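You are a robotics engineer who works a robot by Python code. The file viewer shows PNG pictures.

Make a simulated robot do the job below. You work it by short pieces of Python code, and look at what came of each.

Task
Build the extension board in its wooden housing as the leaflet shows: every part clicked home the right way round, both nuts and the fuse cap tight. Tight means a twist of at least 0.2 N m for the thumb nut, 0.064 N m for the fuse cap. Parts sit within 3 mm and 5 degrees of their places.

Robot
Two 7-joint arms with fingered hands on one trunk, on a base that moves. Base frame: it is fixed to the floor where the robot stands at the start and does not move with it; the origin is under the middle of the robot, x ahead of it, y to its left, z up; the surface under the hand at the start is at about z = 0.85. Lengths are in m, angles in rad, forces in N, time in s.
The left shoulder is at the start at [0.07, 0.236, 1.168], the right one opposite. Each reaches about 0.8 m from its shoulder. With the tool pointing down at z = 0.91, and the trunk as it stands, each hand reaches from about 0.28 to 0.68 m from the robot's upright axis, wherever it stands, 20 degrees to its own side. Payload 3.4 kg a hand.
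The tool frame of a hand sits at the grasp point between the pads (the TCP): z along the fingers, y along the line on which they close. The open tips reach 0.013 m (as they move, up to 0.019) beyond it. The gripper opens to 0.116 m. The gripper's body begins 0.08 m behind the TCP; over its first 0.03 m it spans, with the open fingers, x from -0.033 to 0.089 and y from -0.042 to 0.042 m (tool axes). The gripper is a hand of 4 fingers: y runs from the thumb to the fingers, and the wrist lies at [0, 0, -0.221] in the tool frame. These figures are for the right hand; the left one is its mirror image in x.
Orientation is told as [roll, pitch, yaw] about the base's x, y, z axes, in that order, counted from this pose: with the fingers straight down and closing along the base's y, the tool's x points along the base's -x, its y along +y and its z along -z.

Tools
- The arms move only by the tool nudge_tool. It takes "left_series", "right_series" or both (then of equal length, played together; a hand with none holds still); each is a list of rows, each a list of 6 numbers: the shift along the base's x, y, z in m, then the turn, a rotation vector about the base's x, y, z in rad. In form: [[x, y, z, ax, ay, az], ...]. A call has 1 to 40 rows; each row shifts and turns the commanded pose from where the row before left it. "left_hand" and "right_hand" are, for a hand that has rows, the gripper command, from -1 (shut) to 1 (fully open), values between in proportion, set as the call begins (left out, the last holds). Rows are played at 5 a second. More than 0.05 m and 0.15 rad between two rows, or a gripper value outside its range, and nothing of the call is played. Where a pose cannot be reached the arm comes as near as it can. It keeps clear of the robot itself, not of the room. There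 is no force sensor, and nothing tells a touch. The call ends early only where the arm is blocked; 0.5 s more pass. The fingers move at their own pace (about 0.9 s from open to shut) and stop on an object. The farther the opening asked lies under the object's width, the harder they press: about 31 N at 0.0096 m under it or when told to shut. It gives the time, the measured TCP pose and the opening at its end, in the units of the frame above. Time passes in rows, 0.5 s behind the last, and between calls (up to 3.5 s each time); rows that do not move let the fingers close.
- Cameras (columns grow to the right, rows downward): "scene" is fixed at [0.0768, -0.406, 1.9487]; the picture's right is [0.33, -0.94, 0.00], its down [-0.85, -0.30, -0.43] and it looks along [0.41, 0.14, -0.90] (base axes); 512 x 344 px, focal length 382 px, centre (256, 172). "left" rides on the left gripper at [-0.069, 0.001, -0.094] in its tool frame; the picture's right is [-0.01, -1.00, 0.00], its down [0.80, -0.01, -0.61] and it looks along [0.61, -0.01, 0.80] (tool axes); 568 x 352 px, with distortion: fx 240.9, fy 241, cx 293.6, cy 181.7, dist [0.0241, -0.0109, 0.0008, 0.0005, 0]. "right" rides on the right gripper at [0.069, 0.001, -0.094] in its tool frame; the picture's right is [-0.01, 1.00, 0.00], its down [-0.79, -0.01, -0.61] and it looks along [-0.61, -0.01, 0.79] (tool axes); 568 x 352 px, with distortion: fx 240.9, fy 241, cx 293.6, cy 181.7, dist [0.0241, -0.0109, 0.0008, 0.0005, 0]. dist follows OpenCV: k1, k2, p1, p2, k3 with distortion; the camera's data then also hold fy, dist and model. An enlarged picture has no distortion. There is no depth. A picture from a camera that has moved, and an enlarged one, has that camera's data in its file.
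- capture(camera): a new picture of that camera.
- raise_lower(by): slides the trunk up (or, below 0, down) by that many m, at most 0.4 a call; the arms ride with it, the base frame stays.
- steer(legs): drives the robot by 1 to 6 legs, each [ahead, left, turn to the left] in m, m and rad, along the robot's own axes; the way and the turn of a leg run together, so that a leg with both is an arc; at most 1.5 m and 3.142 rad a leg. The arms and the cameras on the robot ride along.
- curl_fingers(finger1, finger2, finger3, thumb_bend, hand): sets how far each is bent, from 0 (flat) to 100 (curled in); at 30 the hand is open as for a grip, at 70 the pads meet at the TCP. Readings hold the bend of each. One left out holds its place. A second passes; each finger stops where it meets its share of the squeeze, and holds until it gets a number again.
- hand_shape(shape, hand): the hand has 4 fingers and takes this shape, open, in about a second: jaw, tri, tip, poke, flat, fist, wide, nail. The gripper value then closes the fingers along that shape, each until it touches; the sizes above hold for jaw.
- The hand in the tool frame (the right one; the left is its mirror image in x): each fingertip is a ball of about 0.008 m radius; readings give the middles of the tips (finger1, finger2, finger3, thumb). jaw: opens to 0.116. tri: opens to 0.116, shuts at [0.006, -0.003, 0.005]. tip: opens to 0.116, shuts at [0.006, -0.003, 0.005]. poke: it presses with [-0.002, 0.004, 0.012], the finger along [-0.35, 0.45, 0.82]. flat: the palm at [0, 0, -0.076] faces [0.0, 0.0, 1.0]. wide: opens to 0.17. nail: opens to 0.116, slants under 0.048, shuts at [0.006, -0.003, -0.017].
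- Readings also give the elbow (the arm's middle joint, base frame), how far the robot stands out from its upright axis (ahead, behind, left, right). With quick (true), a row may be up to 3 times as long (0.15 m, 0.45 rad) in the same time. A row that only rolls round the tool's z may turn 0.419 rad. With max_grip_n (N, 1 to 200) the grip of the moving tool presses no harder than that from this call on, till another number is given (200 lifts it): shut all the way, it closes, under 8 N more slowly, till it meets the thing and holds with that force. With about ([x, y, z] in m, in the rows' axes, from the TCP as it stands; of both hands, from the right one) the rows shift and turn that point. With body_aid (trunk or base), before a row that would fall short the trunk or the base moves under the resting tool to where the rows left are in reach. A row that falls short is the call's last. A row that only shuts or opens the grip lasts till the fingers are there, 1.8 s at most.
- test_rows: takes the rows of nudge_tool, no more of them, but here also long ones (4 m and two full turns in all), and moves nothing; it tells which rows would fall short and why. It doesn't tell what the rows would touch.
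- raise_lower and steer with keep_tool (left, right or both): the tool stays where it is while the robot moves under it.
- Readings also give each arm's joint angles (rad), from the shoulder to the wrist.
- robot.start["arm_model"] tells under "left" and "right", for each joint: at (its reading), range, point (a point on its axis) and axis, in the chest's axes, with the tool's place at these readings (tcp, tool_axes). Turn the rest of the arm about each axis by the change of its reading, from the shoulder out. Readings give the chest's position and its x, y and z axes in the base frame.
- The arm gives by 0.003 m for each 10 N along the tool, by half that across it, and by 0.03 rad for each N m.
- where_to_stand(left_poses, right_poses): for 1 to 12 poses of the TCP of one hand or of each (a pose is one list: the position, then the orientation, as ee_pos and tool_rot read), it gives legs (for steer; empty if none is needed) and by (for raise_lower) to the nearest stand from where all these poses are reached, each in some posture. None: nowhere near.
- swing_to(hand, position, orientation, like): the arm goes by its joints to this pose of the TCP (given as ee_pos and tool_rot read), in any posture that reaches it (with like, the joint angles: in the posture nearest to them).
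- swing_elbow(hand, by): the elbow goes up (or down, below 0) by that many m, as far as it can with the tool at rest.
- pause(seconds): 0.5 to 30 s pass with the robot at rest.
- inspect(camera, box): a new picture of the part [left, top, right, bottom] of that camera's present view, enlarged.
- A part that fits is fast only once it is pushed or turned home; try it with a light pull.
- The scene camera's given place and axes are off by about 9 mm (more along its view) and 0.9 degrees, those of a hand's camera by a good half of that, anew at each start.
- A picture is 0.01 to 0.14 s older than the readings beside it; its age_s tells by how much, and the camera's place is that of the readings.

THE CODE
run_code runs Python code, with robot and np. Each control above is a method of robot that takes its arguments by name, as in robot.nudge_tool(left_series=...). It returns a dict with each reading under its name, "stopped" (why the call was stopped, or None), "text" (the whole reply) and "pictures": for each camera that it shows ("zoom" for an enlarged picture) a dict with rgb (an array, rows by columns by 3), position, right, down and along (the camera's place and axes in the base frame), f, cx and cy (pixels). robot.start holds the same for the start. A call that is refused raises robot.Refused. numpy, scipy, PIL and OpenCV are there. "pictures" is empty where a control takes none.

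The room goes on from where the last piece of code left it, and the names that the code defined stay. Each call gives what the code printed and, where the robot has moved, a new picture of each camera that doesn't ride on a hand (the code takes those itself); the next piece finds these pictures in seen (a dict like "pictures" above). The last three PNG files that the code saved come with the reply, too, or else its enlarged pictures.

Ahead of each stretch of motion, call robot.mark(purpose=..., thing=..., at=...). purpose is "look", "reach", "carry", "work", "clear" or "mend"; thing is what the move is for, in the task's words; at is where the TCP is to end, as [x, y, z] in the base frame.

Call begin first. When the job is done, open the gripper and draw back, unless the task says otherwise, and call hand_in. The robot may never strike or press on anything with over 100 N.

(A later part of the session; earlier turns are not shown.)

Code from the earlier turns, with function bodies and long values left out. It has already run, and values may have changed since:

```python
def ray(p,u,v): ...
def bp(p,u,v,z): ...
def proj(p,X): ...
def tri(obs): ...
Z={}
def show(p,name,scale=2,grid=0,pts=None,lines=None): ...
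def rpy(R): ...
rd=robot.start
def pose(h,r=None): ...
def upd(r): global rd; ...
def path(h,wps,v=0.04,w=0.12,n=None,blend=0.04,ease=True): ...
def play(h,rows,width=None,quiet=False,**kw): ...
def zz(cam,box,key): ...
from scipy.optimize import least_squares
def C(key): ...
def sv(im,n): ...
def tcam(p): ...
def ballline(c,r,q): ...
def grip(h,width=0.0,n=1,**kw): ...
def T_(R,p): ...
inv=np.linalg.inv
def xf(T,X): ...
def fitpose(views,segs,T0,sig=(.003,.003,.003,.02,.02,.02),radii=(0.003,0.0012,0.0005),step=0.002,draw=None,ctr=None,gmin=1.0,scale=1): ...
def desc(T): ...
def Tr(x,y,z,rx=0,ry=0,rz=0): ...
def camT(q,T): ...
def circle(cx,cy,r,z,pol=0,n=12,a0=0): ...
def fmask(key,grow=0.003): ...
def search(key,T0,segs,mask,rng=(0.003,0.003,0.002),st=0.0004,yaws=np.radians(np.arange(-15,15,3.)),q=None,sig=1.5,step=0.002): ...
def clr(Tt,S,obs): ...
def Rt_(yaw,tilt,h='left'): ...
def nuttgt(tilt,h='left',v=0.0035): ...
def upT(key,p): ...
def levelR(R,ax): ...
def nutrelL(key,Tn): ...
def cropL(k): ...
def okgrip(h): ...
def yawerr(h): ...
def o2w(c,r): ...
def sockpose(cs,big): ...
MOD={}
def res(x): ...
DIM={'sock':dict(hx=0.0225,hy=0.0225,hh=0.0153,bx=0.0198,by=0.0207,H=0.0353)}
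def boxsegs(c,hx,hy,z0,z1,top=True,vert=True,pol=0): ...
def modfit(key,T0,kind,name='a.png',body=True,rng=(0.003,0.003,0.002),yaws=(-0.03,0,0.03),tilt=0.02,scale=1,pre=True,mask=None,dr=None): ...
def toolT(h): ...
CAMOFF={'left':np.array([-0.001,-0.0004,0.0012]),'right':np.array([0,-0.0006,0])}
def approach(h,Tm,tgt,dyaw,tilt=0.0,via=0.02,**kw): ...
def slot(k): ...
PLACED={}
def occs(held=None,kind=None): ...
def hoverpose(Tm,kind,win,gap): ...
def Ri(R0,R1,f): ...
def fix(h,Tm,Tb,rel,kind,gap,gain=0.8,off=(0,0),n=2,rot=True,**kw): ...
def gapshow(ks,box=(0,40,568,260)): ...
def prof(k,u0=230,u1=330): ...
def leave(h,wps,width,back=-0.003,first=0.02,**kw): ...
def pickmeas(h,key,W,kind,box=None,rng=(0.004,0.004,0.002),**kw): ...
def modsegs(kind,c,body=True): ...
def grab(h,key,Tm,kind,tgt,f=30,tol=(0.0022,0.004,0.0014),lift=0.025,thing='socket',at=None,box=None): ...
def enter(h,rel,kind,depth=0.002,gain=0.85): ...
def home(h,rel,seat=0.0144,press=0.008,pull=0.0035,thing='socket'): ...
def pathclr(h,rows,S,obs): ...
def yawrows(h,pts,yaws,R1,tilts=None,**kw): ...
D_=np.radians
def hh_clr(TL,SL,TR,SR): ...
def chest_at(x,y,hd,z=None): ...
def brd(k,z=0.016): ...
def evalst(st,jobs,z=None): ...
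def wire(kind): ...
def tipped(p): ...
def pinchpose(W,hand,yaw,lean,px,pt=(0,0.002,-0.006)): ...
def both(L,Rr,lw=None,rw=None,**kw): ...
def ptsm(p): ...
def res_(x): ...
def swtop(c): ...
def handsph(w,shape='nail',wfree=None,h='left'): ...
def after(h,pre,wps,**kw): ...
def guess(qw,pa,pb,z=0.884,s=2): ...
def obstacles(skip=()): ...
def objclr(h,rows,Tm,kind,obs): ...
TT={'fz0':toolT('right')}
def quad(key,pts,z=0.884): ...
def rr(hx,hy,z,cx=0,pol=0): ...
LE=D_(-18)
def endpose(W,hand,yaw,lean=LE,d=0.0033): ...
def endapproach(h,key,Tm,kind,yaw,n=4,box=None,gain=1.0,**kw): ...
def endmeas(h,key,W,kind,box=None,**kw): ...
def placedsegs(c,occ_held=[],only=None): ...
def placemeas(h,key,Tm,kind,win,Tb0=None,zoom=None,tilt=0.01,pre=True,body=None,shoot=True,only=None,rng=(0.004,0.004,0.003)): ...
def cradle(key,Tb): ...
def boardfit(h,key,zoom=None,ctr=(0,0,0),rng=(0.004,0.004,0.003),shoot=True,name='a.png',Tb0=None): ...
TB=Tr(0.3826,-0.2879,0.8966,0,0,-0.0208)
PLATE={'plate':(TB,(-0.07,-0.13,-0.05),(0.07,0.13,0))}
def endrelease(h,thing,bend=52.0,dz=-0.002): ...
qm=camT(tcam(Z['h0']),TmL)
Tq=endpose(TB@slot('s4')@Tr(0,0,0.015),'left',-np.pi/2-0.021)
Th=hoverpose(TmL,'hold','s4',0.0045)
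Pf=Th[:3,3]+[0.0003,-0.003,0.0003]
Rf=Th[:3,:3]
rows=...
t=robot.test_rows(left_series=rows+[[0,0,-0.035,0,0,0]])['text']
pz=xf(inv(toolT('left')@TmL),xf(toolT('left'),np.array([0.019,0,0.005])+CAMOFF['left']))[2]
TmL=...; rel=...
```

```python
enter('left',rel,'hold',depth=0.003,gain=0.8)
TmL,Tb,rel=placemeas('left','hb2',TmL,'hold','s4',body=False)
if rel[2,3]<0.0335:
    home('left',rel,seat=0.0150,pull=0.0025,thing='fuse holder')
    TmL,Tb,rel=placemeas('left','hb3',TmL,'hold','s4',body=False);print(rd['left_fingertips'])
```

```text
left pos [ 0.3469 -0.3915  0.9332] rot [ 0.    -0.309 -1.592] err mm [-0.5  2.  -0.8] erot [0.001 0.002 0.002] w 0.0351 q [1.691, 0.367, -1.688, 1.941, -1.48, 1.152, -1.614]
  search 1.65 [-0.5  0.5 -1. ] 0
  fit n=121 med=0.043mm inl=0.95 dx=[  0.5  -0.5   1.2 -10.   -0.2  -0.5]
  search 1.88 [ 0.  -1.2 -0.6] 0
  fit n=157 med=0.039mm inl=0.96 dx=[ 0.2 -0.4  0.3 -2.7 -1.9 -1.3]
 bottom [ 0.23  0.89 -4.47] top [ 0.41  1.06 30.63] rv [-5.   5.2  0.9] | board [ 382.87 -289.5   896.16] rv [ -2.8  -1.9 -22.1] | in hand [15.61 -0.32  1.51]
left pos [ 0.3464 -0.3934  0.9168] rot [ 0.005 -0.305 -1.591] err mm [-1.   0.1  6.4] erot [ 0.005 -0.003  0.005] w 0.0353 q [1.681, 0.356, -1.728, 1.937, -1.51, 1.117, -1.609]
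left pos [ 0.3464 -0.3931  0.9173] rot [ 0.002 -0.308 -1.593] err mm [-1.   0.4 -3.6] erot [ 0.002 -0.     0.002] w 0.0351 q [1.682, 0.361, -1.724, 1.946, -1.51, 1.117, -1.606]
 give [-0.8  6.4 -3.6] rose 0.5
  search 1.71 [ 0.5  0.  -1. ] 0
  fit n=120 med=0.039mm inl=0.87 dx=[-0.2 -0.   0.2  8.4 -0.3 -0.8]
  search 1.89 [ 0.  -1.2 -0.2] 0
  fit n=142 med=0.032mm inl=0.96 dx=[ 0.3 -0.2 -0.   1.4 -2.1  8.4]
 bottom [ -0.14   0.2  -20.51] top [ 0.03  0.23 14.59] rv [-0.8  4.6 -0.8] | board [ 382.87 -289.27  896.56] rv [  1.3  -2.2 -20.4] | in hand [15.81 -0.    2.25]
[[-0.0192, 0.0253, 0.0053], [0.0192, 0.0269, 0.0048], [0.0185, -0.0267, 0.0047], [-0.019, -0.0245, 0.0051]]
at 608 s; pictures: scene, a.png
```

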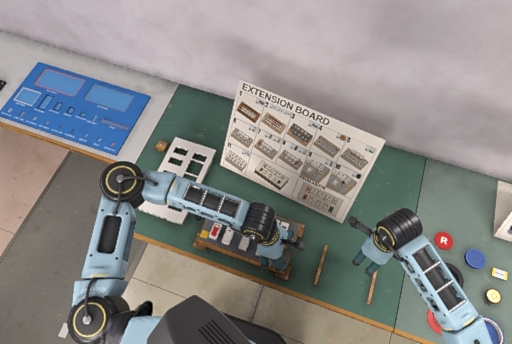

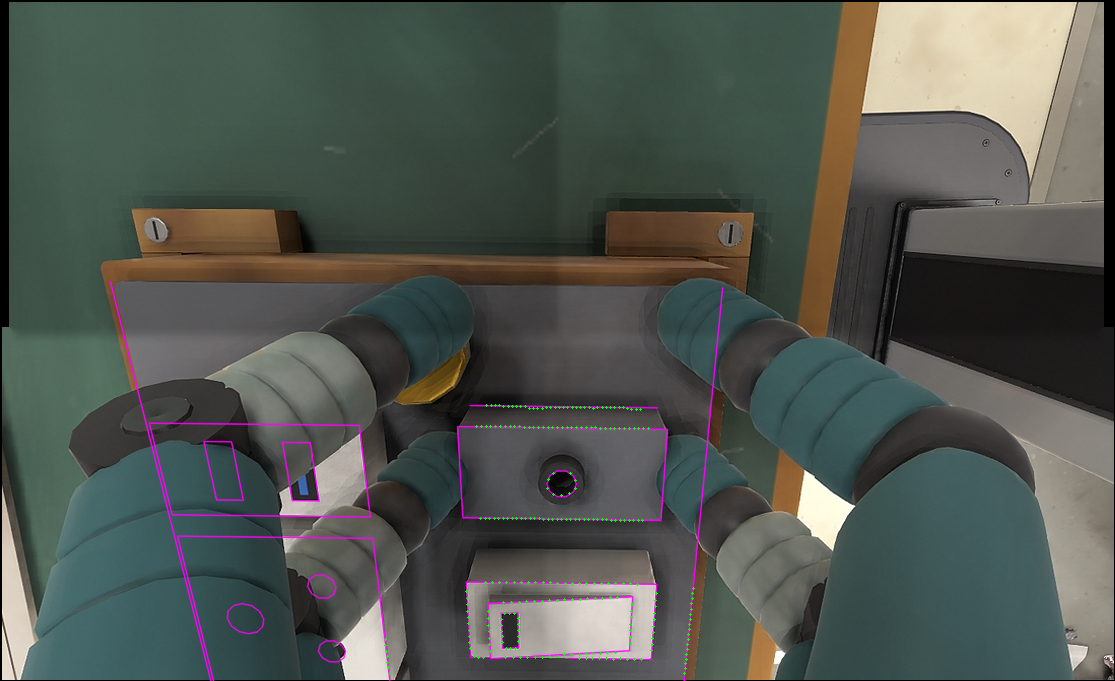

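```python
if endrelease('left','fuse holder',bend=53.0):
    play('left',[[0,0,.003,0,0,0],[0,0,.008,0,0,0],[0,0.002,.016,0,0,0]])
    PLACED['s4']=('hold',slot('s4')@Tr(0,0,0.015))
    Tb=boardfit('left','bd4',ctr=slot('s4')[:3,3],name='a.png')
    for k in('s4','s3'):
        Tn=modfit('bd4',Tb@PLACED[k][1],PLACED[k][0],name=None,body=False,tilt=0.003,rng=(0.001,0.001,0.001),yaws=(0,));print(k,desc(inv(Tb@slot(k))@Tn))
u=proj(C('s1'),np.array([[0.575,0.082,0.865]]))[0];zz('scene',[u[0]-15,u[1]-10,u[0]+15,u[1]+10],'fz1');show(Z['fz1'],'b.png',2)
u=proj(C('s1'),np.array([[0.387,-0.1235,0.855]]))[0];zz('scene',[u[0]-15,u[1]-10,u[0]+15,u[1]+10],'cz1');show(Z['cz1'],'c.png',2)
```

```text
[53.0, 53.0, 53.0, 53.0] [[-0.02, 0.0313, 0.0049], [0.0183, 0.0337, 0.0053], [0.0188, -0.033, 0.0052], [-0.0192, -0.0317, 0.0053]]
left pos [ 0.3457 -0.3902  0.9451] rot [ 0.    -0.31  -1.592] err mm [-1.7  1.3 -0.8] erot [0.    0.002 0.002] w 0.0499 q [1.716, 0.374, -1.676, 1.948, -1.452, 1.162, -1.616]
  search 1.91 [ 0.  -2.4  0.2] 0
  fit n=290 med=0.030mm inl=0.98 dx=[ 0.1  0.1 -0.1 -2.1 -0.9 -2.8]
  board [ 382.86 -290.29  896.53] rv [ -2.1  -0.9 -23.6]
  search 1.73 [ 0.   0.5 -1. ] 0
  fit n=155 med=0.043mm inl=0.90 dx=[-0.  -0.4  0.7  5.5 -0.1  0.1]
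s4 [-0.    0.14 14.72] rv [ 5.5 -0.1  0.1]
  search 1.9 [0. 0. 0.] 0
  fit n=236 med=0.041mm inl=0.97 dx=[-0.  -0.   0.1  6.  -0.1  3.1]
s3 [-0.04 -0.04 15.12] rv [ 6.  -0.1  3.1]
at 611 s; pictures: scene, a.png, b.png, c.png
```

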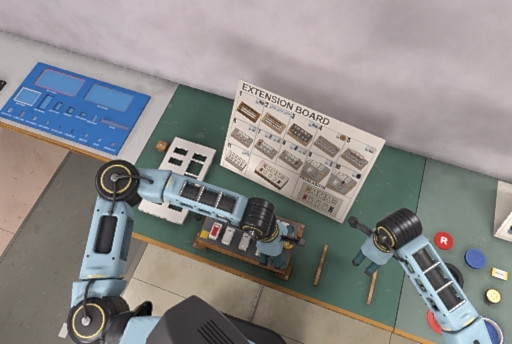

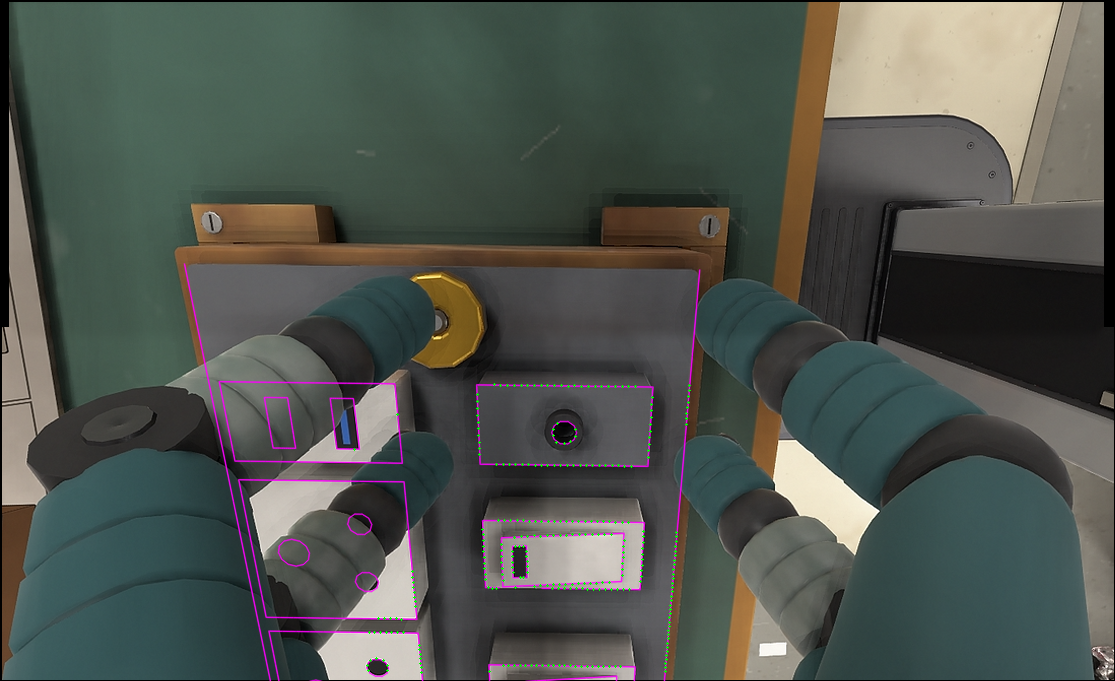

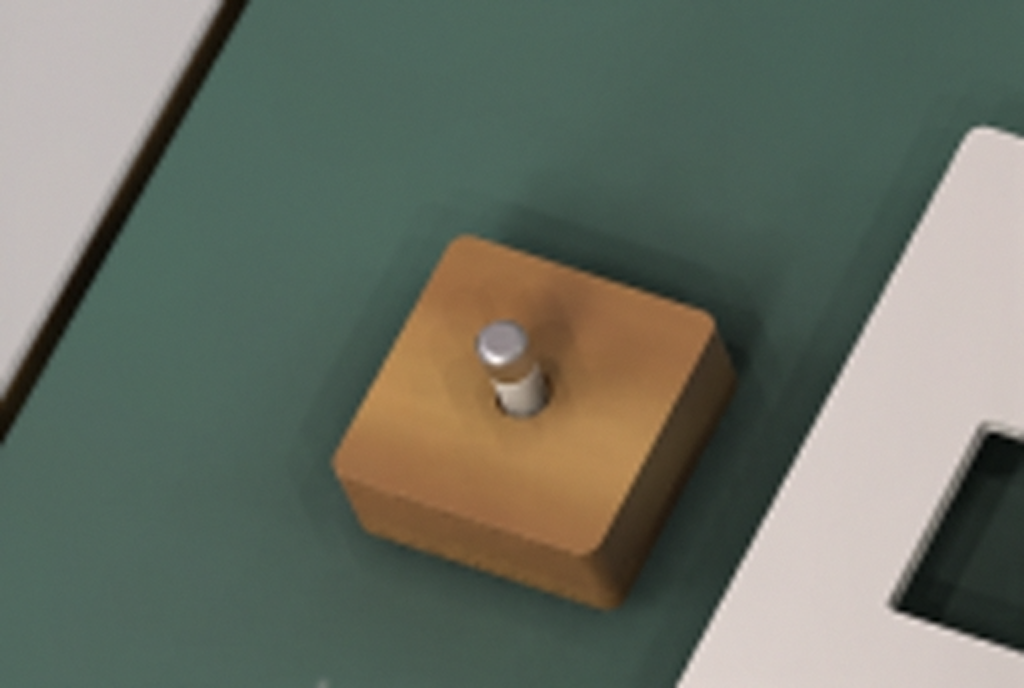

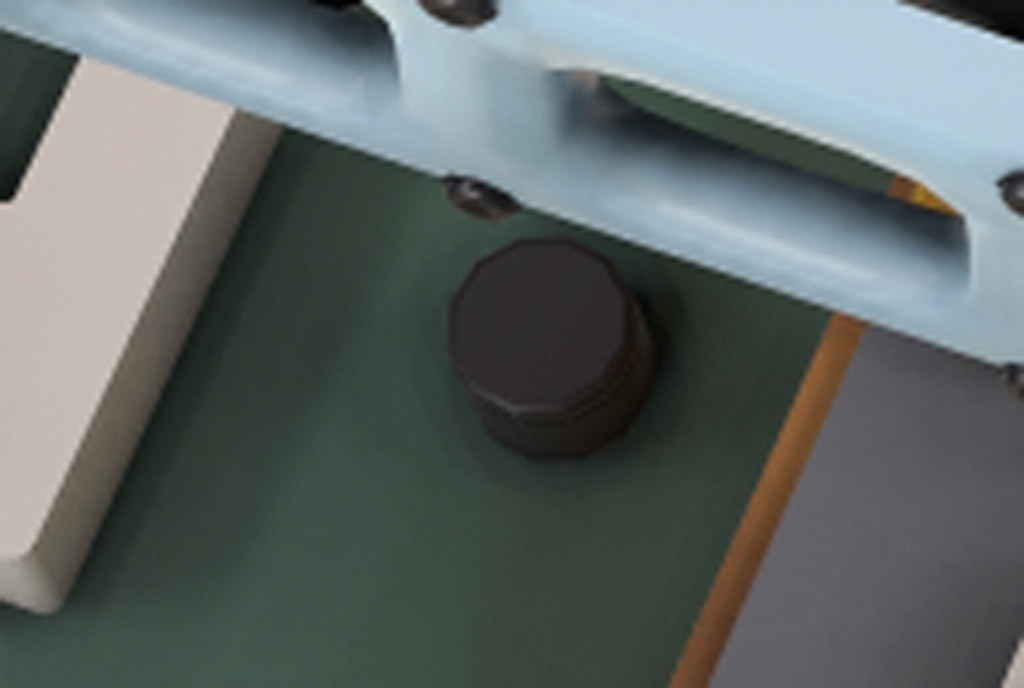

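```python
q0=camT(tcam(Z['fz0']),inv(TT['fz0']));q1=C('fz1');H_=lambda u,v:((u+.5)/2-.5,(v+.5)/2-.5)
for n,a,b in(('top',(497,535),(502,342)),('hole',(511,420),(523,391)),('corner -x+y',(783,262),(329,468)),('corner +x+y',(716,623),(461,232)),('corner -x-y',(284,197),(597,560)),('foot -x-y',(315,88),(618,612))):
    X,e=tri([(q0,*H_(*a)),(q1,*H_(*b))]);print(n,np.round(X*1000,2),np.round(np.array(e)*1000,2))
# from the hand picture alone
ft=bp(q0,*H_(315,88),0.8488);print(ft)
o,d=ray(q0,*H_(284,197));t=((ft-o)[:2]@d[:2])/(d[:2]@d[:2]);zb=(o+t*d)[2];print('block top',zb)
hc=bp(q0,*H_(511,420),zb);o,d=ray(q0,*H_(497,535));t=((hc-o)[:2]@d[:2])/(d[:2]@d[:2]);print('hole',hc,'top if upright',o+t*d)
print('dia',np.linalg.norm(bp(q0,*H_(454,533),0.870)-bp(q0,*H_(542,533),0.870)),'hole dia',np.linalg.norm(bp(q0,*H_(466,420),zb)-bp(q0,*H_(557,420),zb)),'block',np.linalg.norm(bp(q0,*H_(284,197),zb)-bp(q0,*H_(783,262),zb)))
zz('scene',[258,150,322,200],'lf9');show(Z['lf9'],'a.png',2)
zz('scene',[298,155,328,180],'lf9b');show(Z['lf9b'],'b.png',2)
```

```text
top [575.01  81.98 870.97] [0.11 0.11]
hole [574.94  82.09 860.45] [0.17 0.17]
corner -x+y [560.65  97.28 859.98] [0.1 0.1]
corner +x+y [590.8   96.83 859.4 ] [0.16 0.16]
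corner -x-y [559.96  67.14 859.88] [0.18 0.18]
foot -x-y [559.92  67.51 848.27] [0.04 0.04]
[0.5595 0.0676 0.8488]
block top 0.8608329700527935
hole [0.5744 0.082  0.8608] top if upright [0.5744 0.0821 0.8717]
dia 0.005312436222158181 hole dia 0.005688129955415863 block 0.029842409553924115
at 611 s; pictures: a.png, b.png
```

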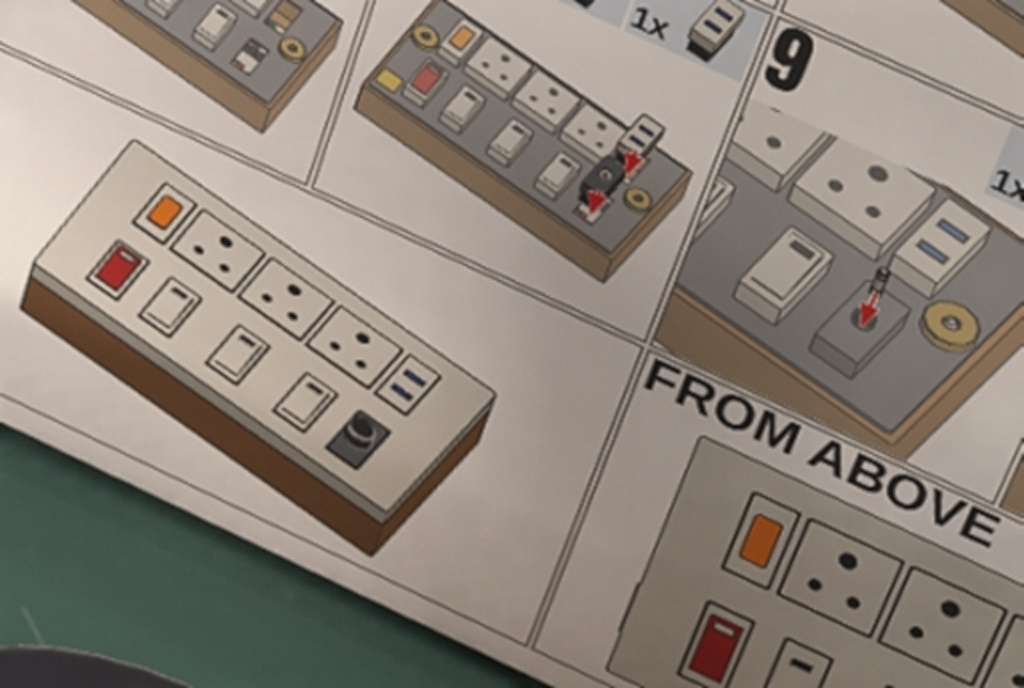

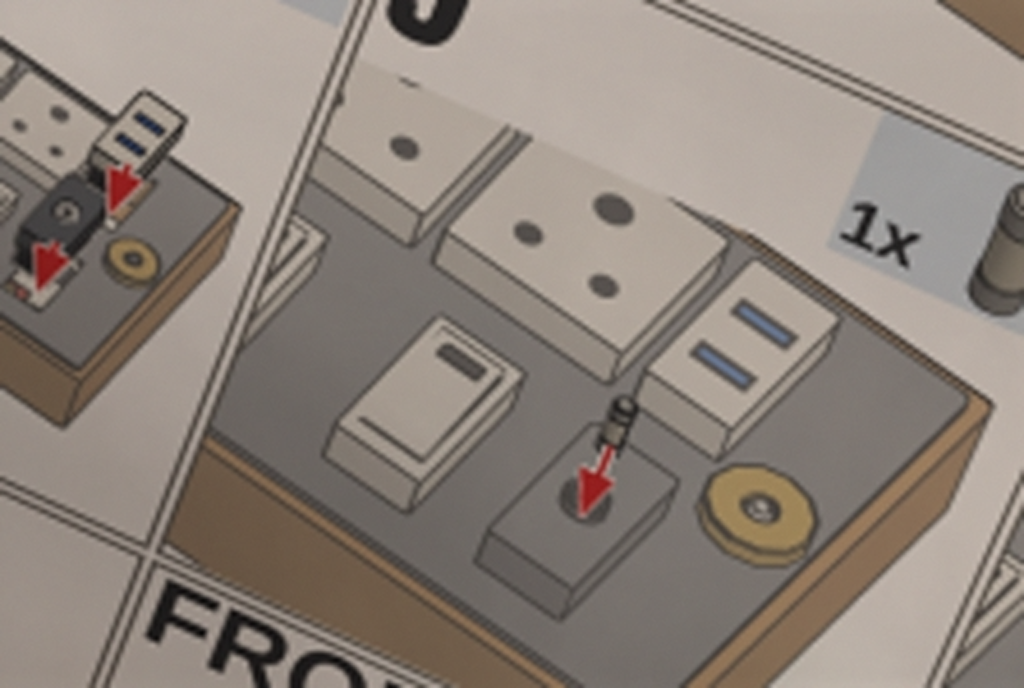

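```python
FT=np.array([0.5748,0.083,0.871]);FY=D_(-20);FL=D_(-10);RF=Rt_(FY,FL,'left');FP=np.array([0.019,0,0.0048])+CAMOFF['left']
Pg=FT+[0,0,0.0007]-RF@FP;Ph=Pg+[0,0,0.018]
rows=path('left',[((0.365,-0.35,0.968),Rt_(D_(-80),D_(-16),'left')),((0.47,-0.10,0.955),Rt_(D_(-40),FL,'left')),(Ph+[-0.012,-0.025,0.025],RF),(Ph,RF)],v=0.04,w=0.12,blend=0.03)
print(len(rows),pathclr('left',rows,handsph(0.05,'jaw'),obstacles()),{k:v for k,v in clr(T_(RF,Pg),handsph(0.011,'jaw'),obstacles()).items() if v<30})
t=robot.test_rows(left_series=rows+[[0,0,-0.018,0,0,0]])['text'];print(t[:60])
if t.startswith('every row'):
    robot.mark(purpose='reach',thing='fuse',at=[float(x) for x in Pg])
    play('left',rows,width=0.012)
    Tt=toolT('left');zz('left',[225,150,355,231],'f0');q=tcam(Z['f0']);print(rd['left_fingertips'])
    Wk=Tr(0.5753,0.083,0.860,0,0,-0.01);Tk=inv(Tt)@Wk
    L=[xf(Tk,np.array([(-.015,-.015,0),(.015,-.015,0),(.015,.015,0),(-.015,.015,0),(-.015,-.015,0)]))]+[np.array(ballline(np.array(f)+CAMOFF['left'],0.008,q)) for f in rd['left_fingertips']]
    show(q,'a.png',2,lines=L)
```

```text
17 {'cover': 17.1, 'block': 12.8, 'b3': 18.7, 's3': 24.2, 's3_top': 24.0, 'b4': 16.6, 's4': 16.4, 's4_top': 16.6} {'cover': 9.1, 'block': -7.8}
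every row is in reach
left fingertips at the last pose, as n
left pos [0.588  0.0773 0.8977] rot [ 0.001 -0.175 -0.351] err mm [-2.6 -0.4 -1. ] erot [ 0.001 -0.001 -0.002] w 0.0122 q [1.639, 0.86, -1.796, 0.993, -1.395, 1.278, -1.824]
[[-0.0189, 0.0139, 0.0056], [0.0187, 0.0148, 0.0033], [0.0189, -0.0135, 0.0038], [-0.0196, -0.0143, 0.0045]]
at 616 s; pictures: scene, a.png
```

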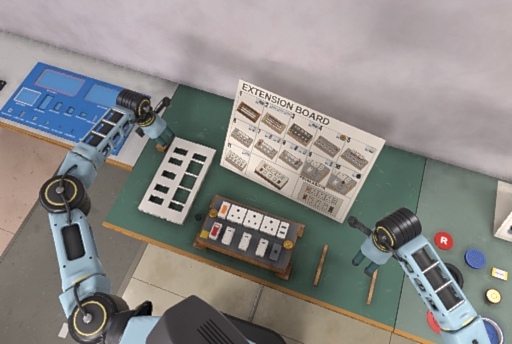

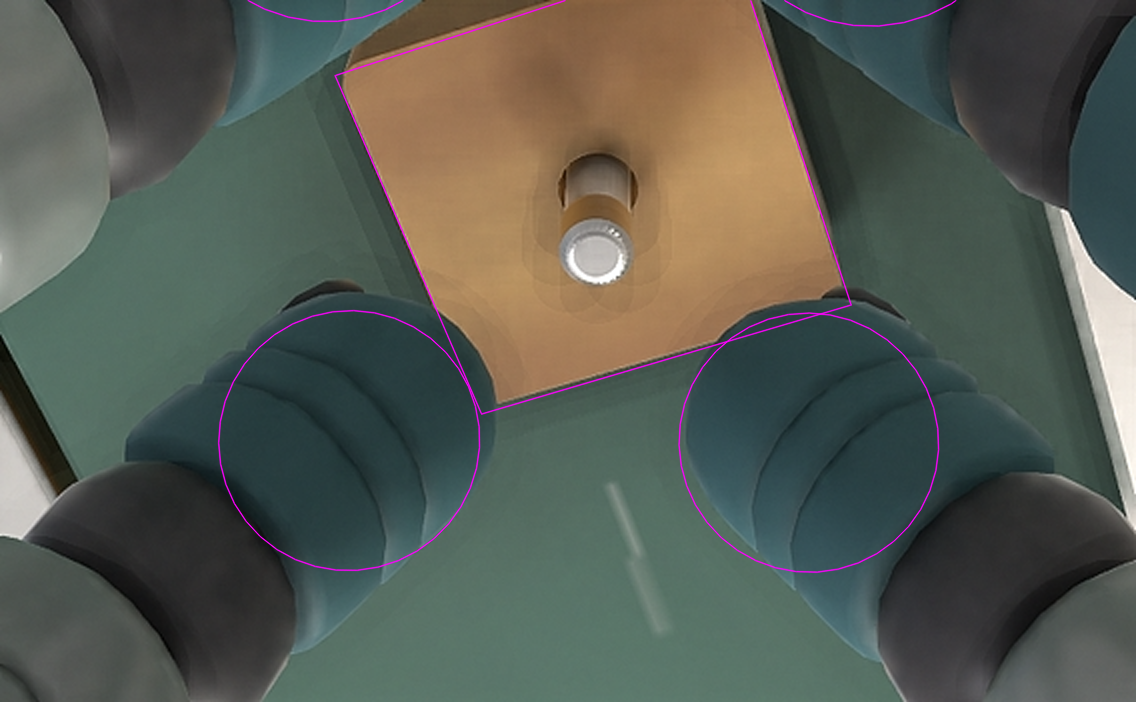

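```python
def blockfit(key,Tk,name='a.png',box=[215,120,375,219],shoot=True,dr=None):
    if shoot: zz('left',box,key)
    q=tcam(Z[key]);m=fmask(key,0.0012);c=xf(inv(Tk),q['position'])
    segs=[s for s in boxsegs(c,0.015,0.015,-0.0118,0,vert=False)]+circle(0,0,0.00285,0,0,10,a0=np.arctan2(c[1],c[0])-1.885)[:6]
    T=search(key,Tk,segs,m,(0.002,0.002,0.0015),yaws=(-0.02,0,0.02),st=0.0003);dr={} if dr is None else dr
    T=fitpose([(key,q,m)],segs,T,sig=(.002,.002,.001,.003,.003,.03),radii=(0.0008,0.0004,0.0003),step=0.001,draw=dr,scale=2)
    Tf=fitpose([(key,q,None)],circle(0,0,0.0026,0,0,12,a0=np.arctan2(c[1],c[0])+1.57)[:6],T@Tr(0,0,0.0107),sig=(.001,.001,.0001,.001,.001,.001),radii=(0.0006,0.0003,0.0002),step=0.0005,draw=dr,scale=2)
    sv(dr[key],name);print('  block',desc(toolT('left')@T),'fuse top in block',np.round(xf(inv(T),Tf[:3,3])*1000,2));return T,Tf
Tk,Tf=blockfit('f1',Tk)
print('fuse top from pinch',np.round(Tt[:3,:3]@(Tf[:3,3]-FP)*1000,2))
# far balls from their outlines
q=tcam(Z['f0'])
for sy,pts in((1,[(496,410),(490,375),(470,340),(440,313),(400,297),(494,445),(483,478)]),(-1,[(686,425),(692,385),(712,350),(745,320),(790,302),(690,465),(702,497)])):
    def rs(x):
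        c=np.array([0.019+x[0],x[1],x[2]]);o=[np.linalg.norm(np.cross(c-ray(q,*H_(u,v))[0],ray(q,*H_(u,v))[1]))-0.008 for u,v in pts];return np.r_[np.array(o)*1e4,(x[0]+0.001)*2e3]
    r=least_squares(rs,[0,sy*0.014,0.006],x_scale=1e-3);print(np.round(r.x*1000,2),np.round(r.fun,1))
```

```text
search 1.88 [-0.2  0.4 -1.5] 1
  fit n=104 med=0.019mm inl=0.95 dx=[  0.5  -0.4   1.5   2.8  -1.1 -27.4]
  fit n=11 med=0.060mm inl=0.73 dx=[ 0.2 -0.4 -0.   0.   0.  -0. ]
  block [575.65  83.03 860.01] rv [  2.8  -1.1 -17.4] fuse top in block [ 0.17 -0.38 10.7 ]
fuse top from pinch [  3.04  -1.63 -18.17]
[-0.94 13.43  6.76] [-0.5  0.5  0.4  0.2 -0.6 -0.3  0.   0.1]
[ -1.15 -14.31   6.1 ] [-0.9  0.2 -0.2  0.1  0.5 -0.2  1.  -0.3]
at 616 s; pictures: a.png
```

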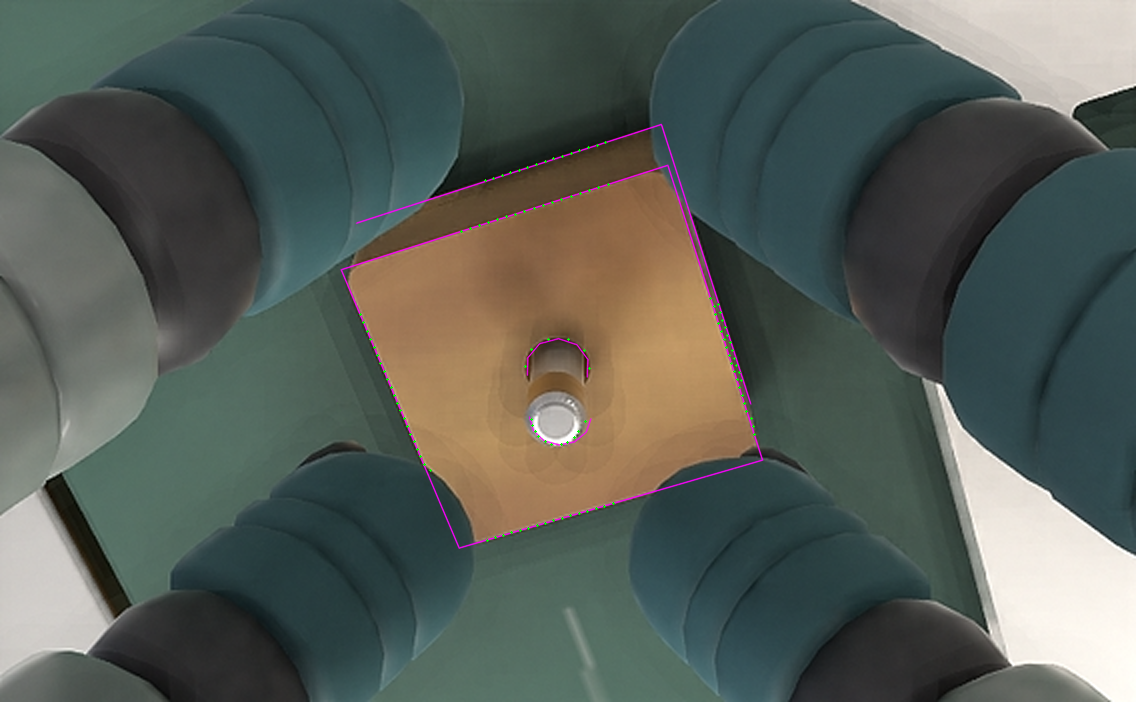

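```python
for u,v in((345,281),(850,289)):
    o,d=ray(q,*H_(u,v))
    for x in(0.014,0.016,0.018): print(np.round((o+d*(x-o[0])/d[0])*1000,1),end=' ')
    print()
FP=np.array([0.018,-0.0004,0.0064])
def fuseoff(Tk): 
    Tt=toolT('left');return Tt[:3,:3]@(xf(Tk,np.array([0,0,0.011]))-FP)
d=fuseoff(Tk)+[0,0,0.0012];print(d*1000);Wk=toolT('left')@Tk
play('left',[[d[0]*0.7,d[1]*0.7,d[2]*0.2,0,0,0],[d[0]*0.2,d[1]*0.2,d[2]*0.35,0,0,0],[0,0,d[2]*0.3,0,0,0],[0,0,d[2]*0.15,0,0,0]])
Tk,Tf=blockfit('f2',inv(toolT('left'))@Wk,box=[215,130,375,229]);print('fuse top from pinch',np.round(fuseoff(Tk)*1000,2),'in tool',np.round((xf(Tk,np.array([0,0,0.011]))-FP)*1000,2))
```

```text
[14.  15.6 15.7] [16.  16.1 18.4] [18.  16.5 21. ] 
[ 14.  -17.1  15.5] [ 16.  -17.5  18.1] [ 18.  -17.9  20.7] 
[  2.817   -1.2261 -16.2693]
left pos [0.5922 0.078  0.8815] rot [ 0.001 -0.173 -0.351] err mm [-1.   1.4 -1. ] erot [ 0.001  0.001 -0.002] w 0.0122 q [1.6, 0.836, -1.792, 0.951, -1.389, 1.248, -1.843]
  search 1.79 [-0.2  0.1 -0.3] -1
  fit n=117 med=0.027mm inl=0.96 dx=[ 0.3 -0.1  0.6  1.5 -1.7 17.8]
  fit n=12 med=0.102mm inl=0.75 dx=[ 0.3 -0.  -0.   0.   0.   0. ]
  block [575.7   83.02 860.27] rv [  4.3  -2.8 -19.6] fuse top in block [ 0.27 -0.01 10.7 ]
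fuse top from pinch [-0.74 -1.39 -0.67] in tool [ 0.33 -1.56  0.62]
at 617 s; pictures: scene, a.png
```

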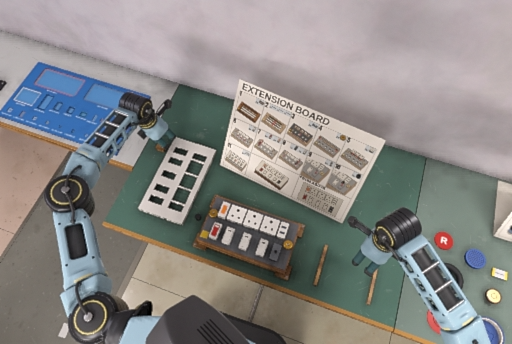

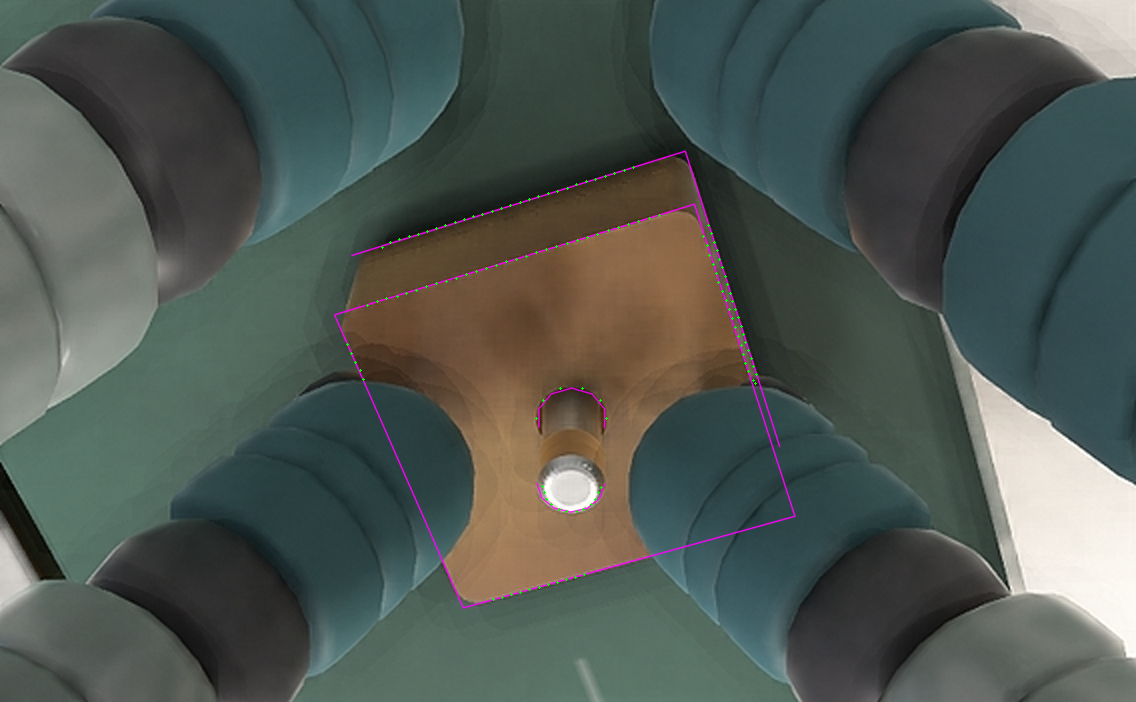

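```python
d=fuseoff(Tk);Wk=toolT('left')@Tk
play('left',[[d[0]*0.8,d[1]*0.8,-0.0003,0,0,0]])
Tk,Tf=blockfit('f3',inv(toolT('left'))@Wk,box=[215,130,375,229]);e=xf(Tk,np.array([0,0,0.011]))-FP;print('fuse top from pinch',np.round(fuseoff(Tk)*1000,2),'in tool',np.round(e*1000,2))
if abs(e[0])<0.0012 and abs(e[1])<0.0008 and -0.0012<e[2]<0.0012:
    grip('left',0.0,max_grip_n=6);print(rd['left_fingertips'],rd['left_bend'])
    Tk,Tf=blockfit('f4',Tk,box=[215,130,375,229],name='b.png');e=xf(Tk,np.array([0,0,0.011]))-FP;print('in tool',np.round(e*1000,2))
    zz('left',[255,170,335,220],'f5');show(Z['f5'],'c.png',2)
```

```text
left pos [0.591  0.0751 0.8808] rot [ 0.001 -0.173 -0.351] err mm [-1.6 -0.4 -1.4] erot [ 0.001  0.001 -0.002] w 0.0122 q [1.6, 0.84, -1.794, 0.962, -1.393, 1.246, -1.836]
  search 1.76 [-0.8 -0.2 -1.2] 0
  fit n=122 med=0.028mm inl=0.96 dx=[ 0.7 -0.2  1.4  0.3 -0.7  0.6]
  fit n=12 med=0.090mm inl=0.67 dx=[ 0.3 -0.1 -0.   0.   0.  -0. ]
  block [575.55  82.59 860.5 ] rv [  4.6  -3.6 -19. ] fuse top in block [ 0.33 -0.09 10.7 ]
fuse top from pinch [-0.26  0.27  0.45] in tool [ 0.26  0.17 -0.5 ]
left pos [0.5906 0.0751 0.8812] rot [ 0.001 -0.173 -0.351] err mm [-2.  -0.4 -1. ] erot [ 0.001  0.001 -0.002] w 0.0006 q [1.602, 0.84, -1.794, 0.963, -1.393, 1.246, -1.834]
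[[-0.0186, 0.0057, 0.0039], [0.0195, 0.0081, 0.0038], [0.0192, -0.008, 0.0032], [-0.0189, -0.0061, 0.0051]] [71.0, 70.0, 70.0, 71.0]
  search 1.52 [ 1.3 -0.5  1.5] 0
  fit n=36 med=0.024mm inl=0.86 dx=[ 0.2 -0.3  0.6  0.6 -0.1 -4.1]
  fit n=8 med=0.056mm inl=0.75 dx=[ 0.6 -0.2 -0.   0.   0.   0. ]
  block [576.72  81.78 863.01] rv [  5.2  -3.7 -22.8] fuse top in block [ 0.55 -0.22 10.7 ]
in tool [-1.79 -0.12 -2.29]
at 619 s; pictures: scene, a.png, b.png, c.png
```

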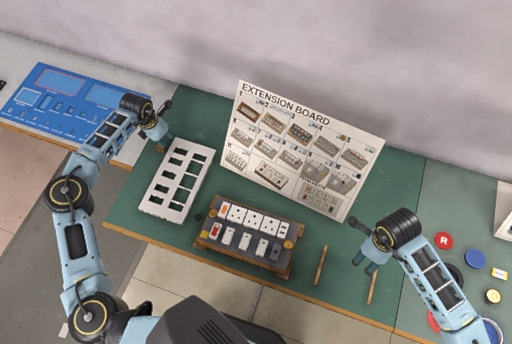

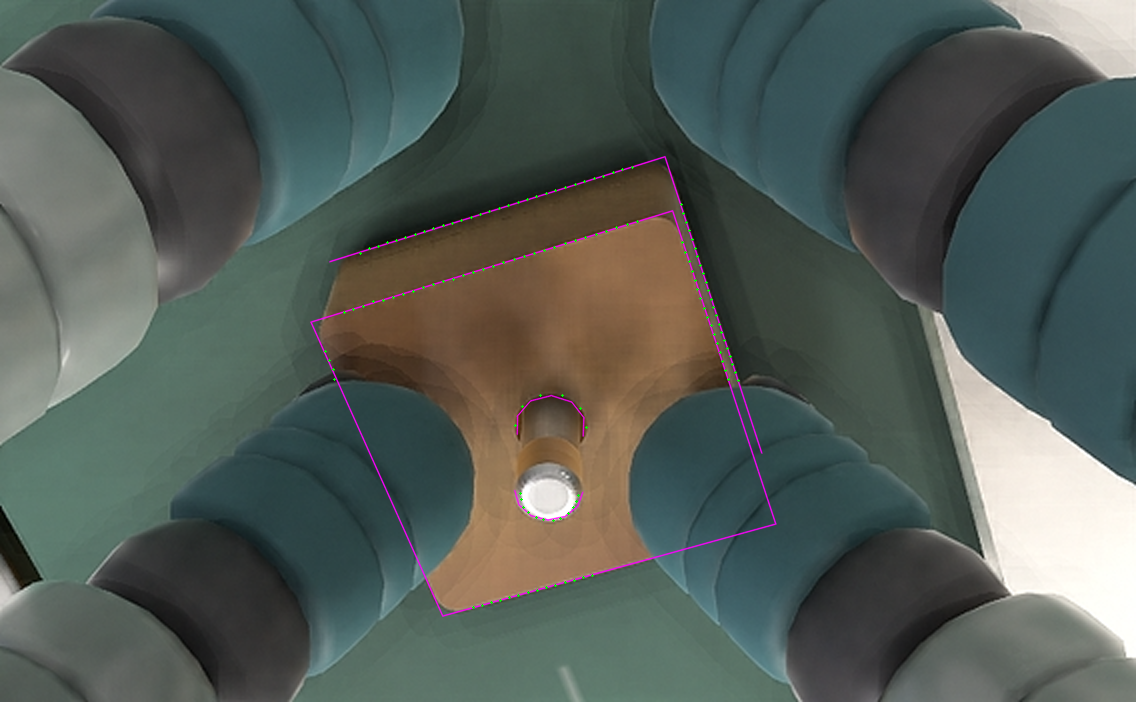

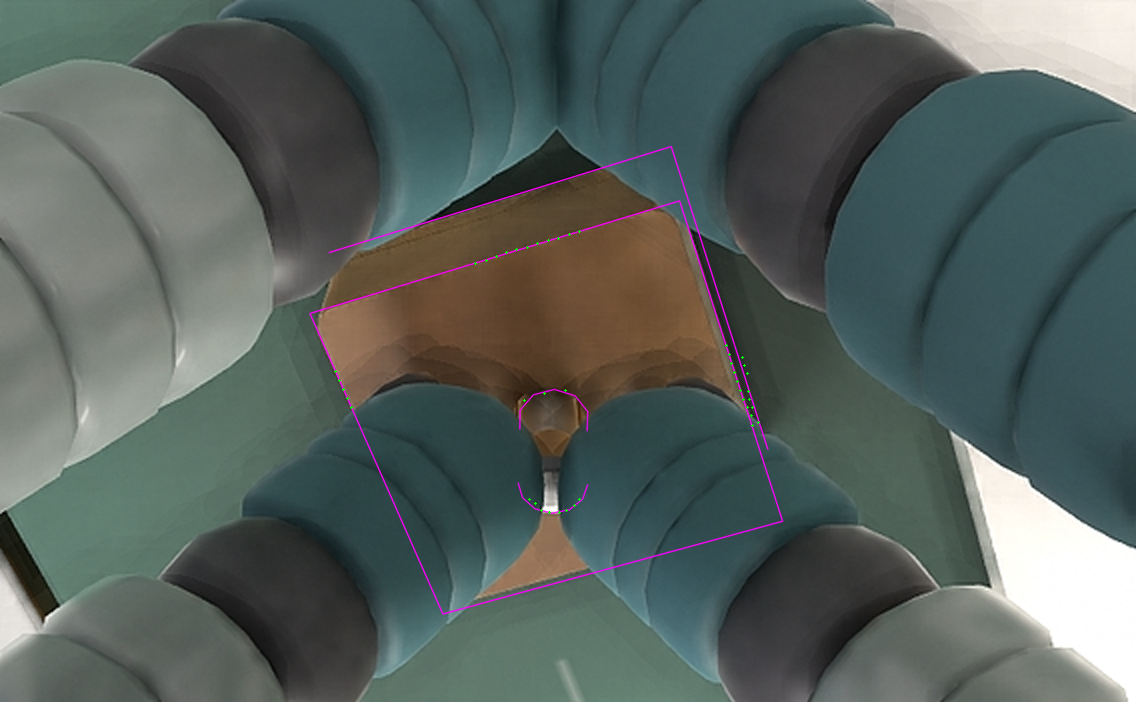

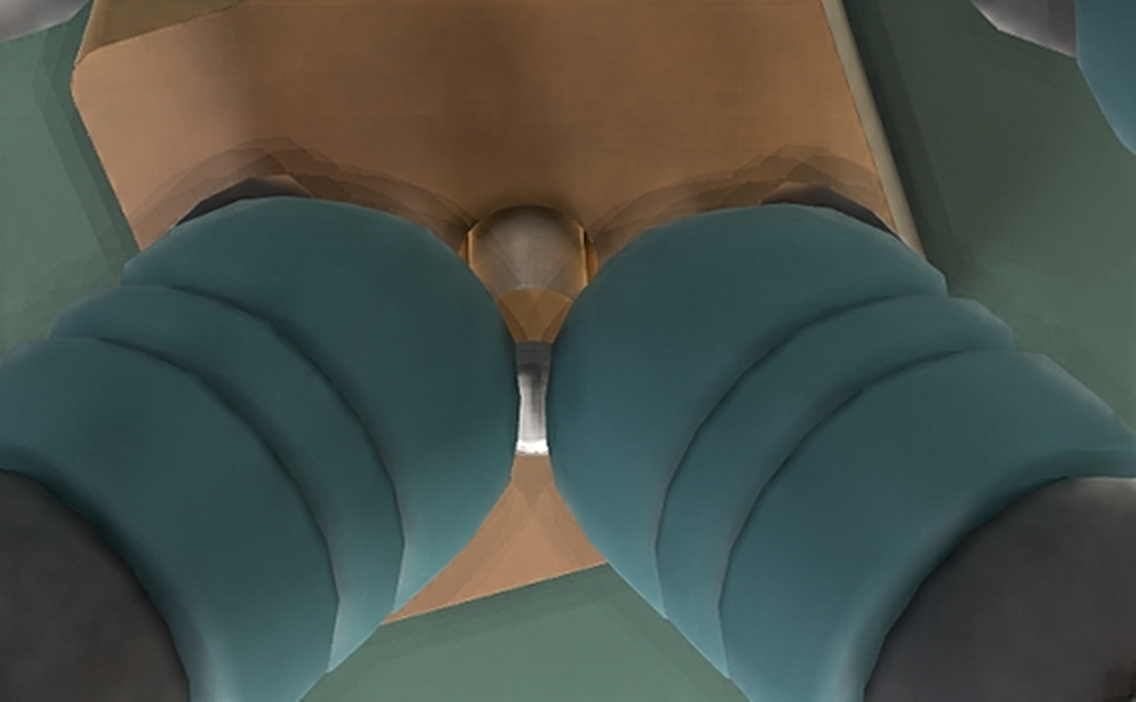

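```python
HC=xf(TB@slot('s4'),np.array([0,0,0.0197]))
robot.mark(purpose='carry',thing='fuse',at=[float(x) for x in HC+[0,0,0.012]-RF@FP])
play('left',[[0,0,0.003,0,0,0],[0,0,0.005,0,0,0],[0,0,0.007,0,0,0],[0,0,0.008,0,0,0]]);print(rd['left_fingertips'])
zz('left',[255,160,335,210],'f6');show(Z['f6'],'a.png',2)
u=proj(C('s1'),np.array([[0.575,0.082,0.875]]))[0];zz('scene',[u[0]-21,u[1]-14,u[0]+21,u[1]+14],'fz2');show(Z['fz2'],'b.png',2)
```

```text
left pos [0.592  0.0753 0.9026] rot [ 0.001 -0.173 -0.351] err mm [-0.6 -0.2 -2.6] erot [ 0.001  0.001 -0.002] w 0.0 q [1.655, 0.841, -1.819, 0.97, -1.374, 1.278, -1.831]
[[-0.0186, 0.0057, 0.0039], [0.0187, 0.0039, 0.0034], [0.0187, -0.0048, 0.0031], [-0.0189, -0.0061, 0.0051]]
at 621 s; pictures: scene, a.png, b.png
```

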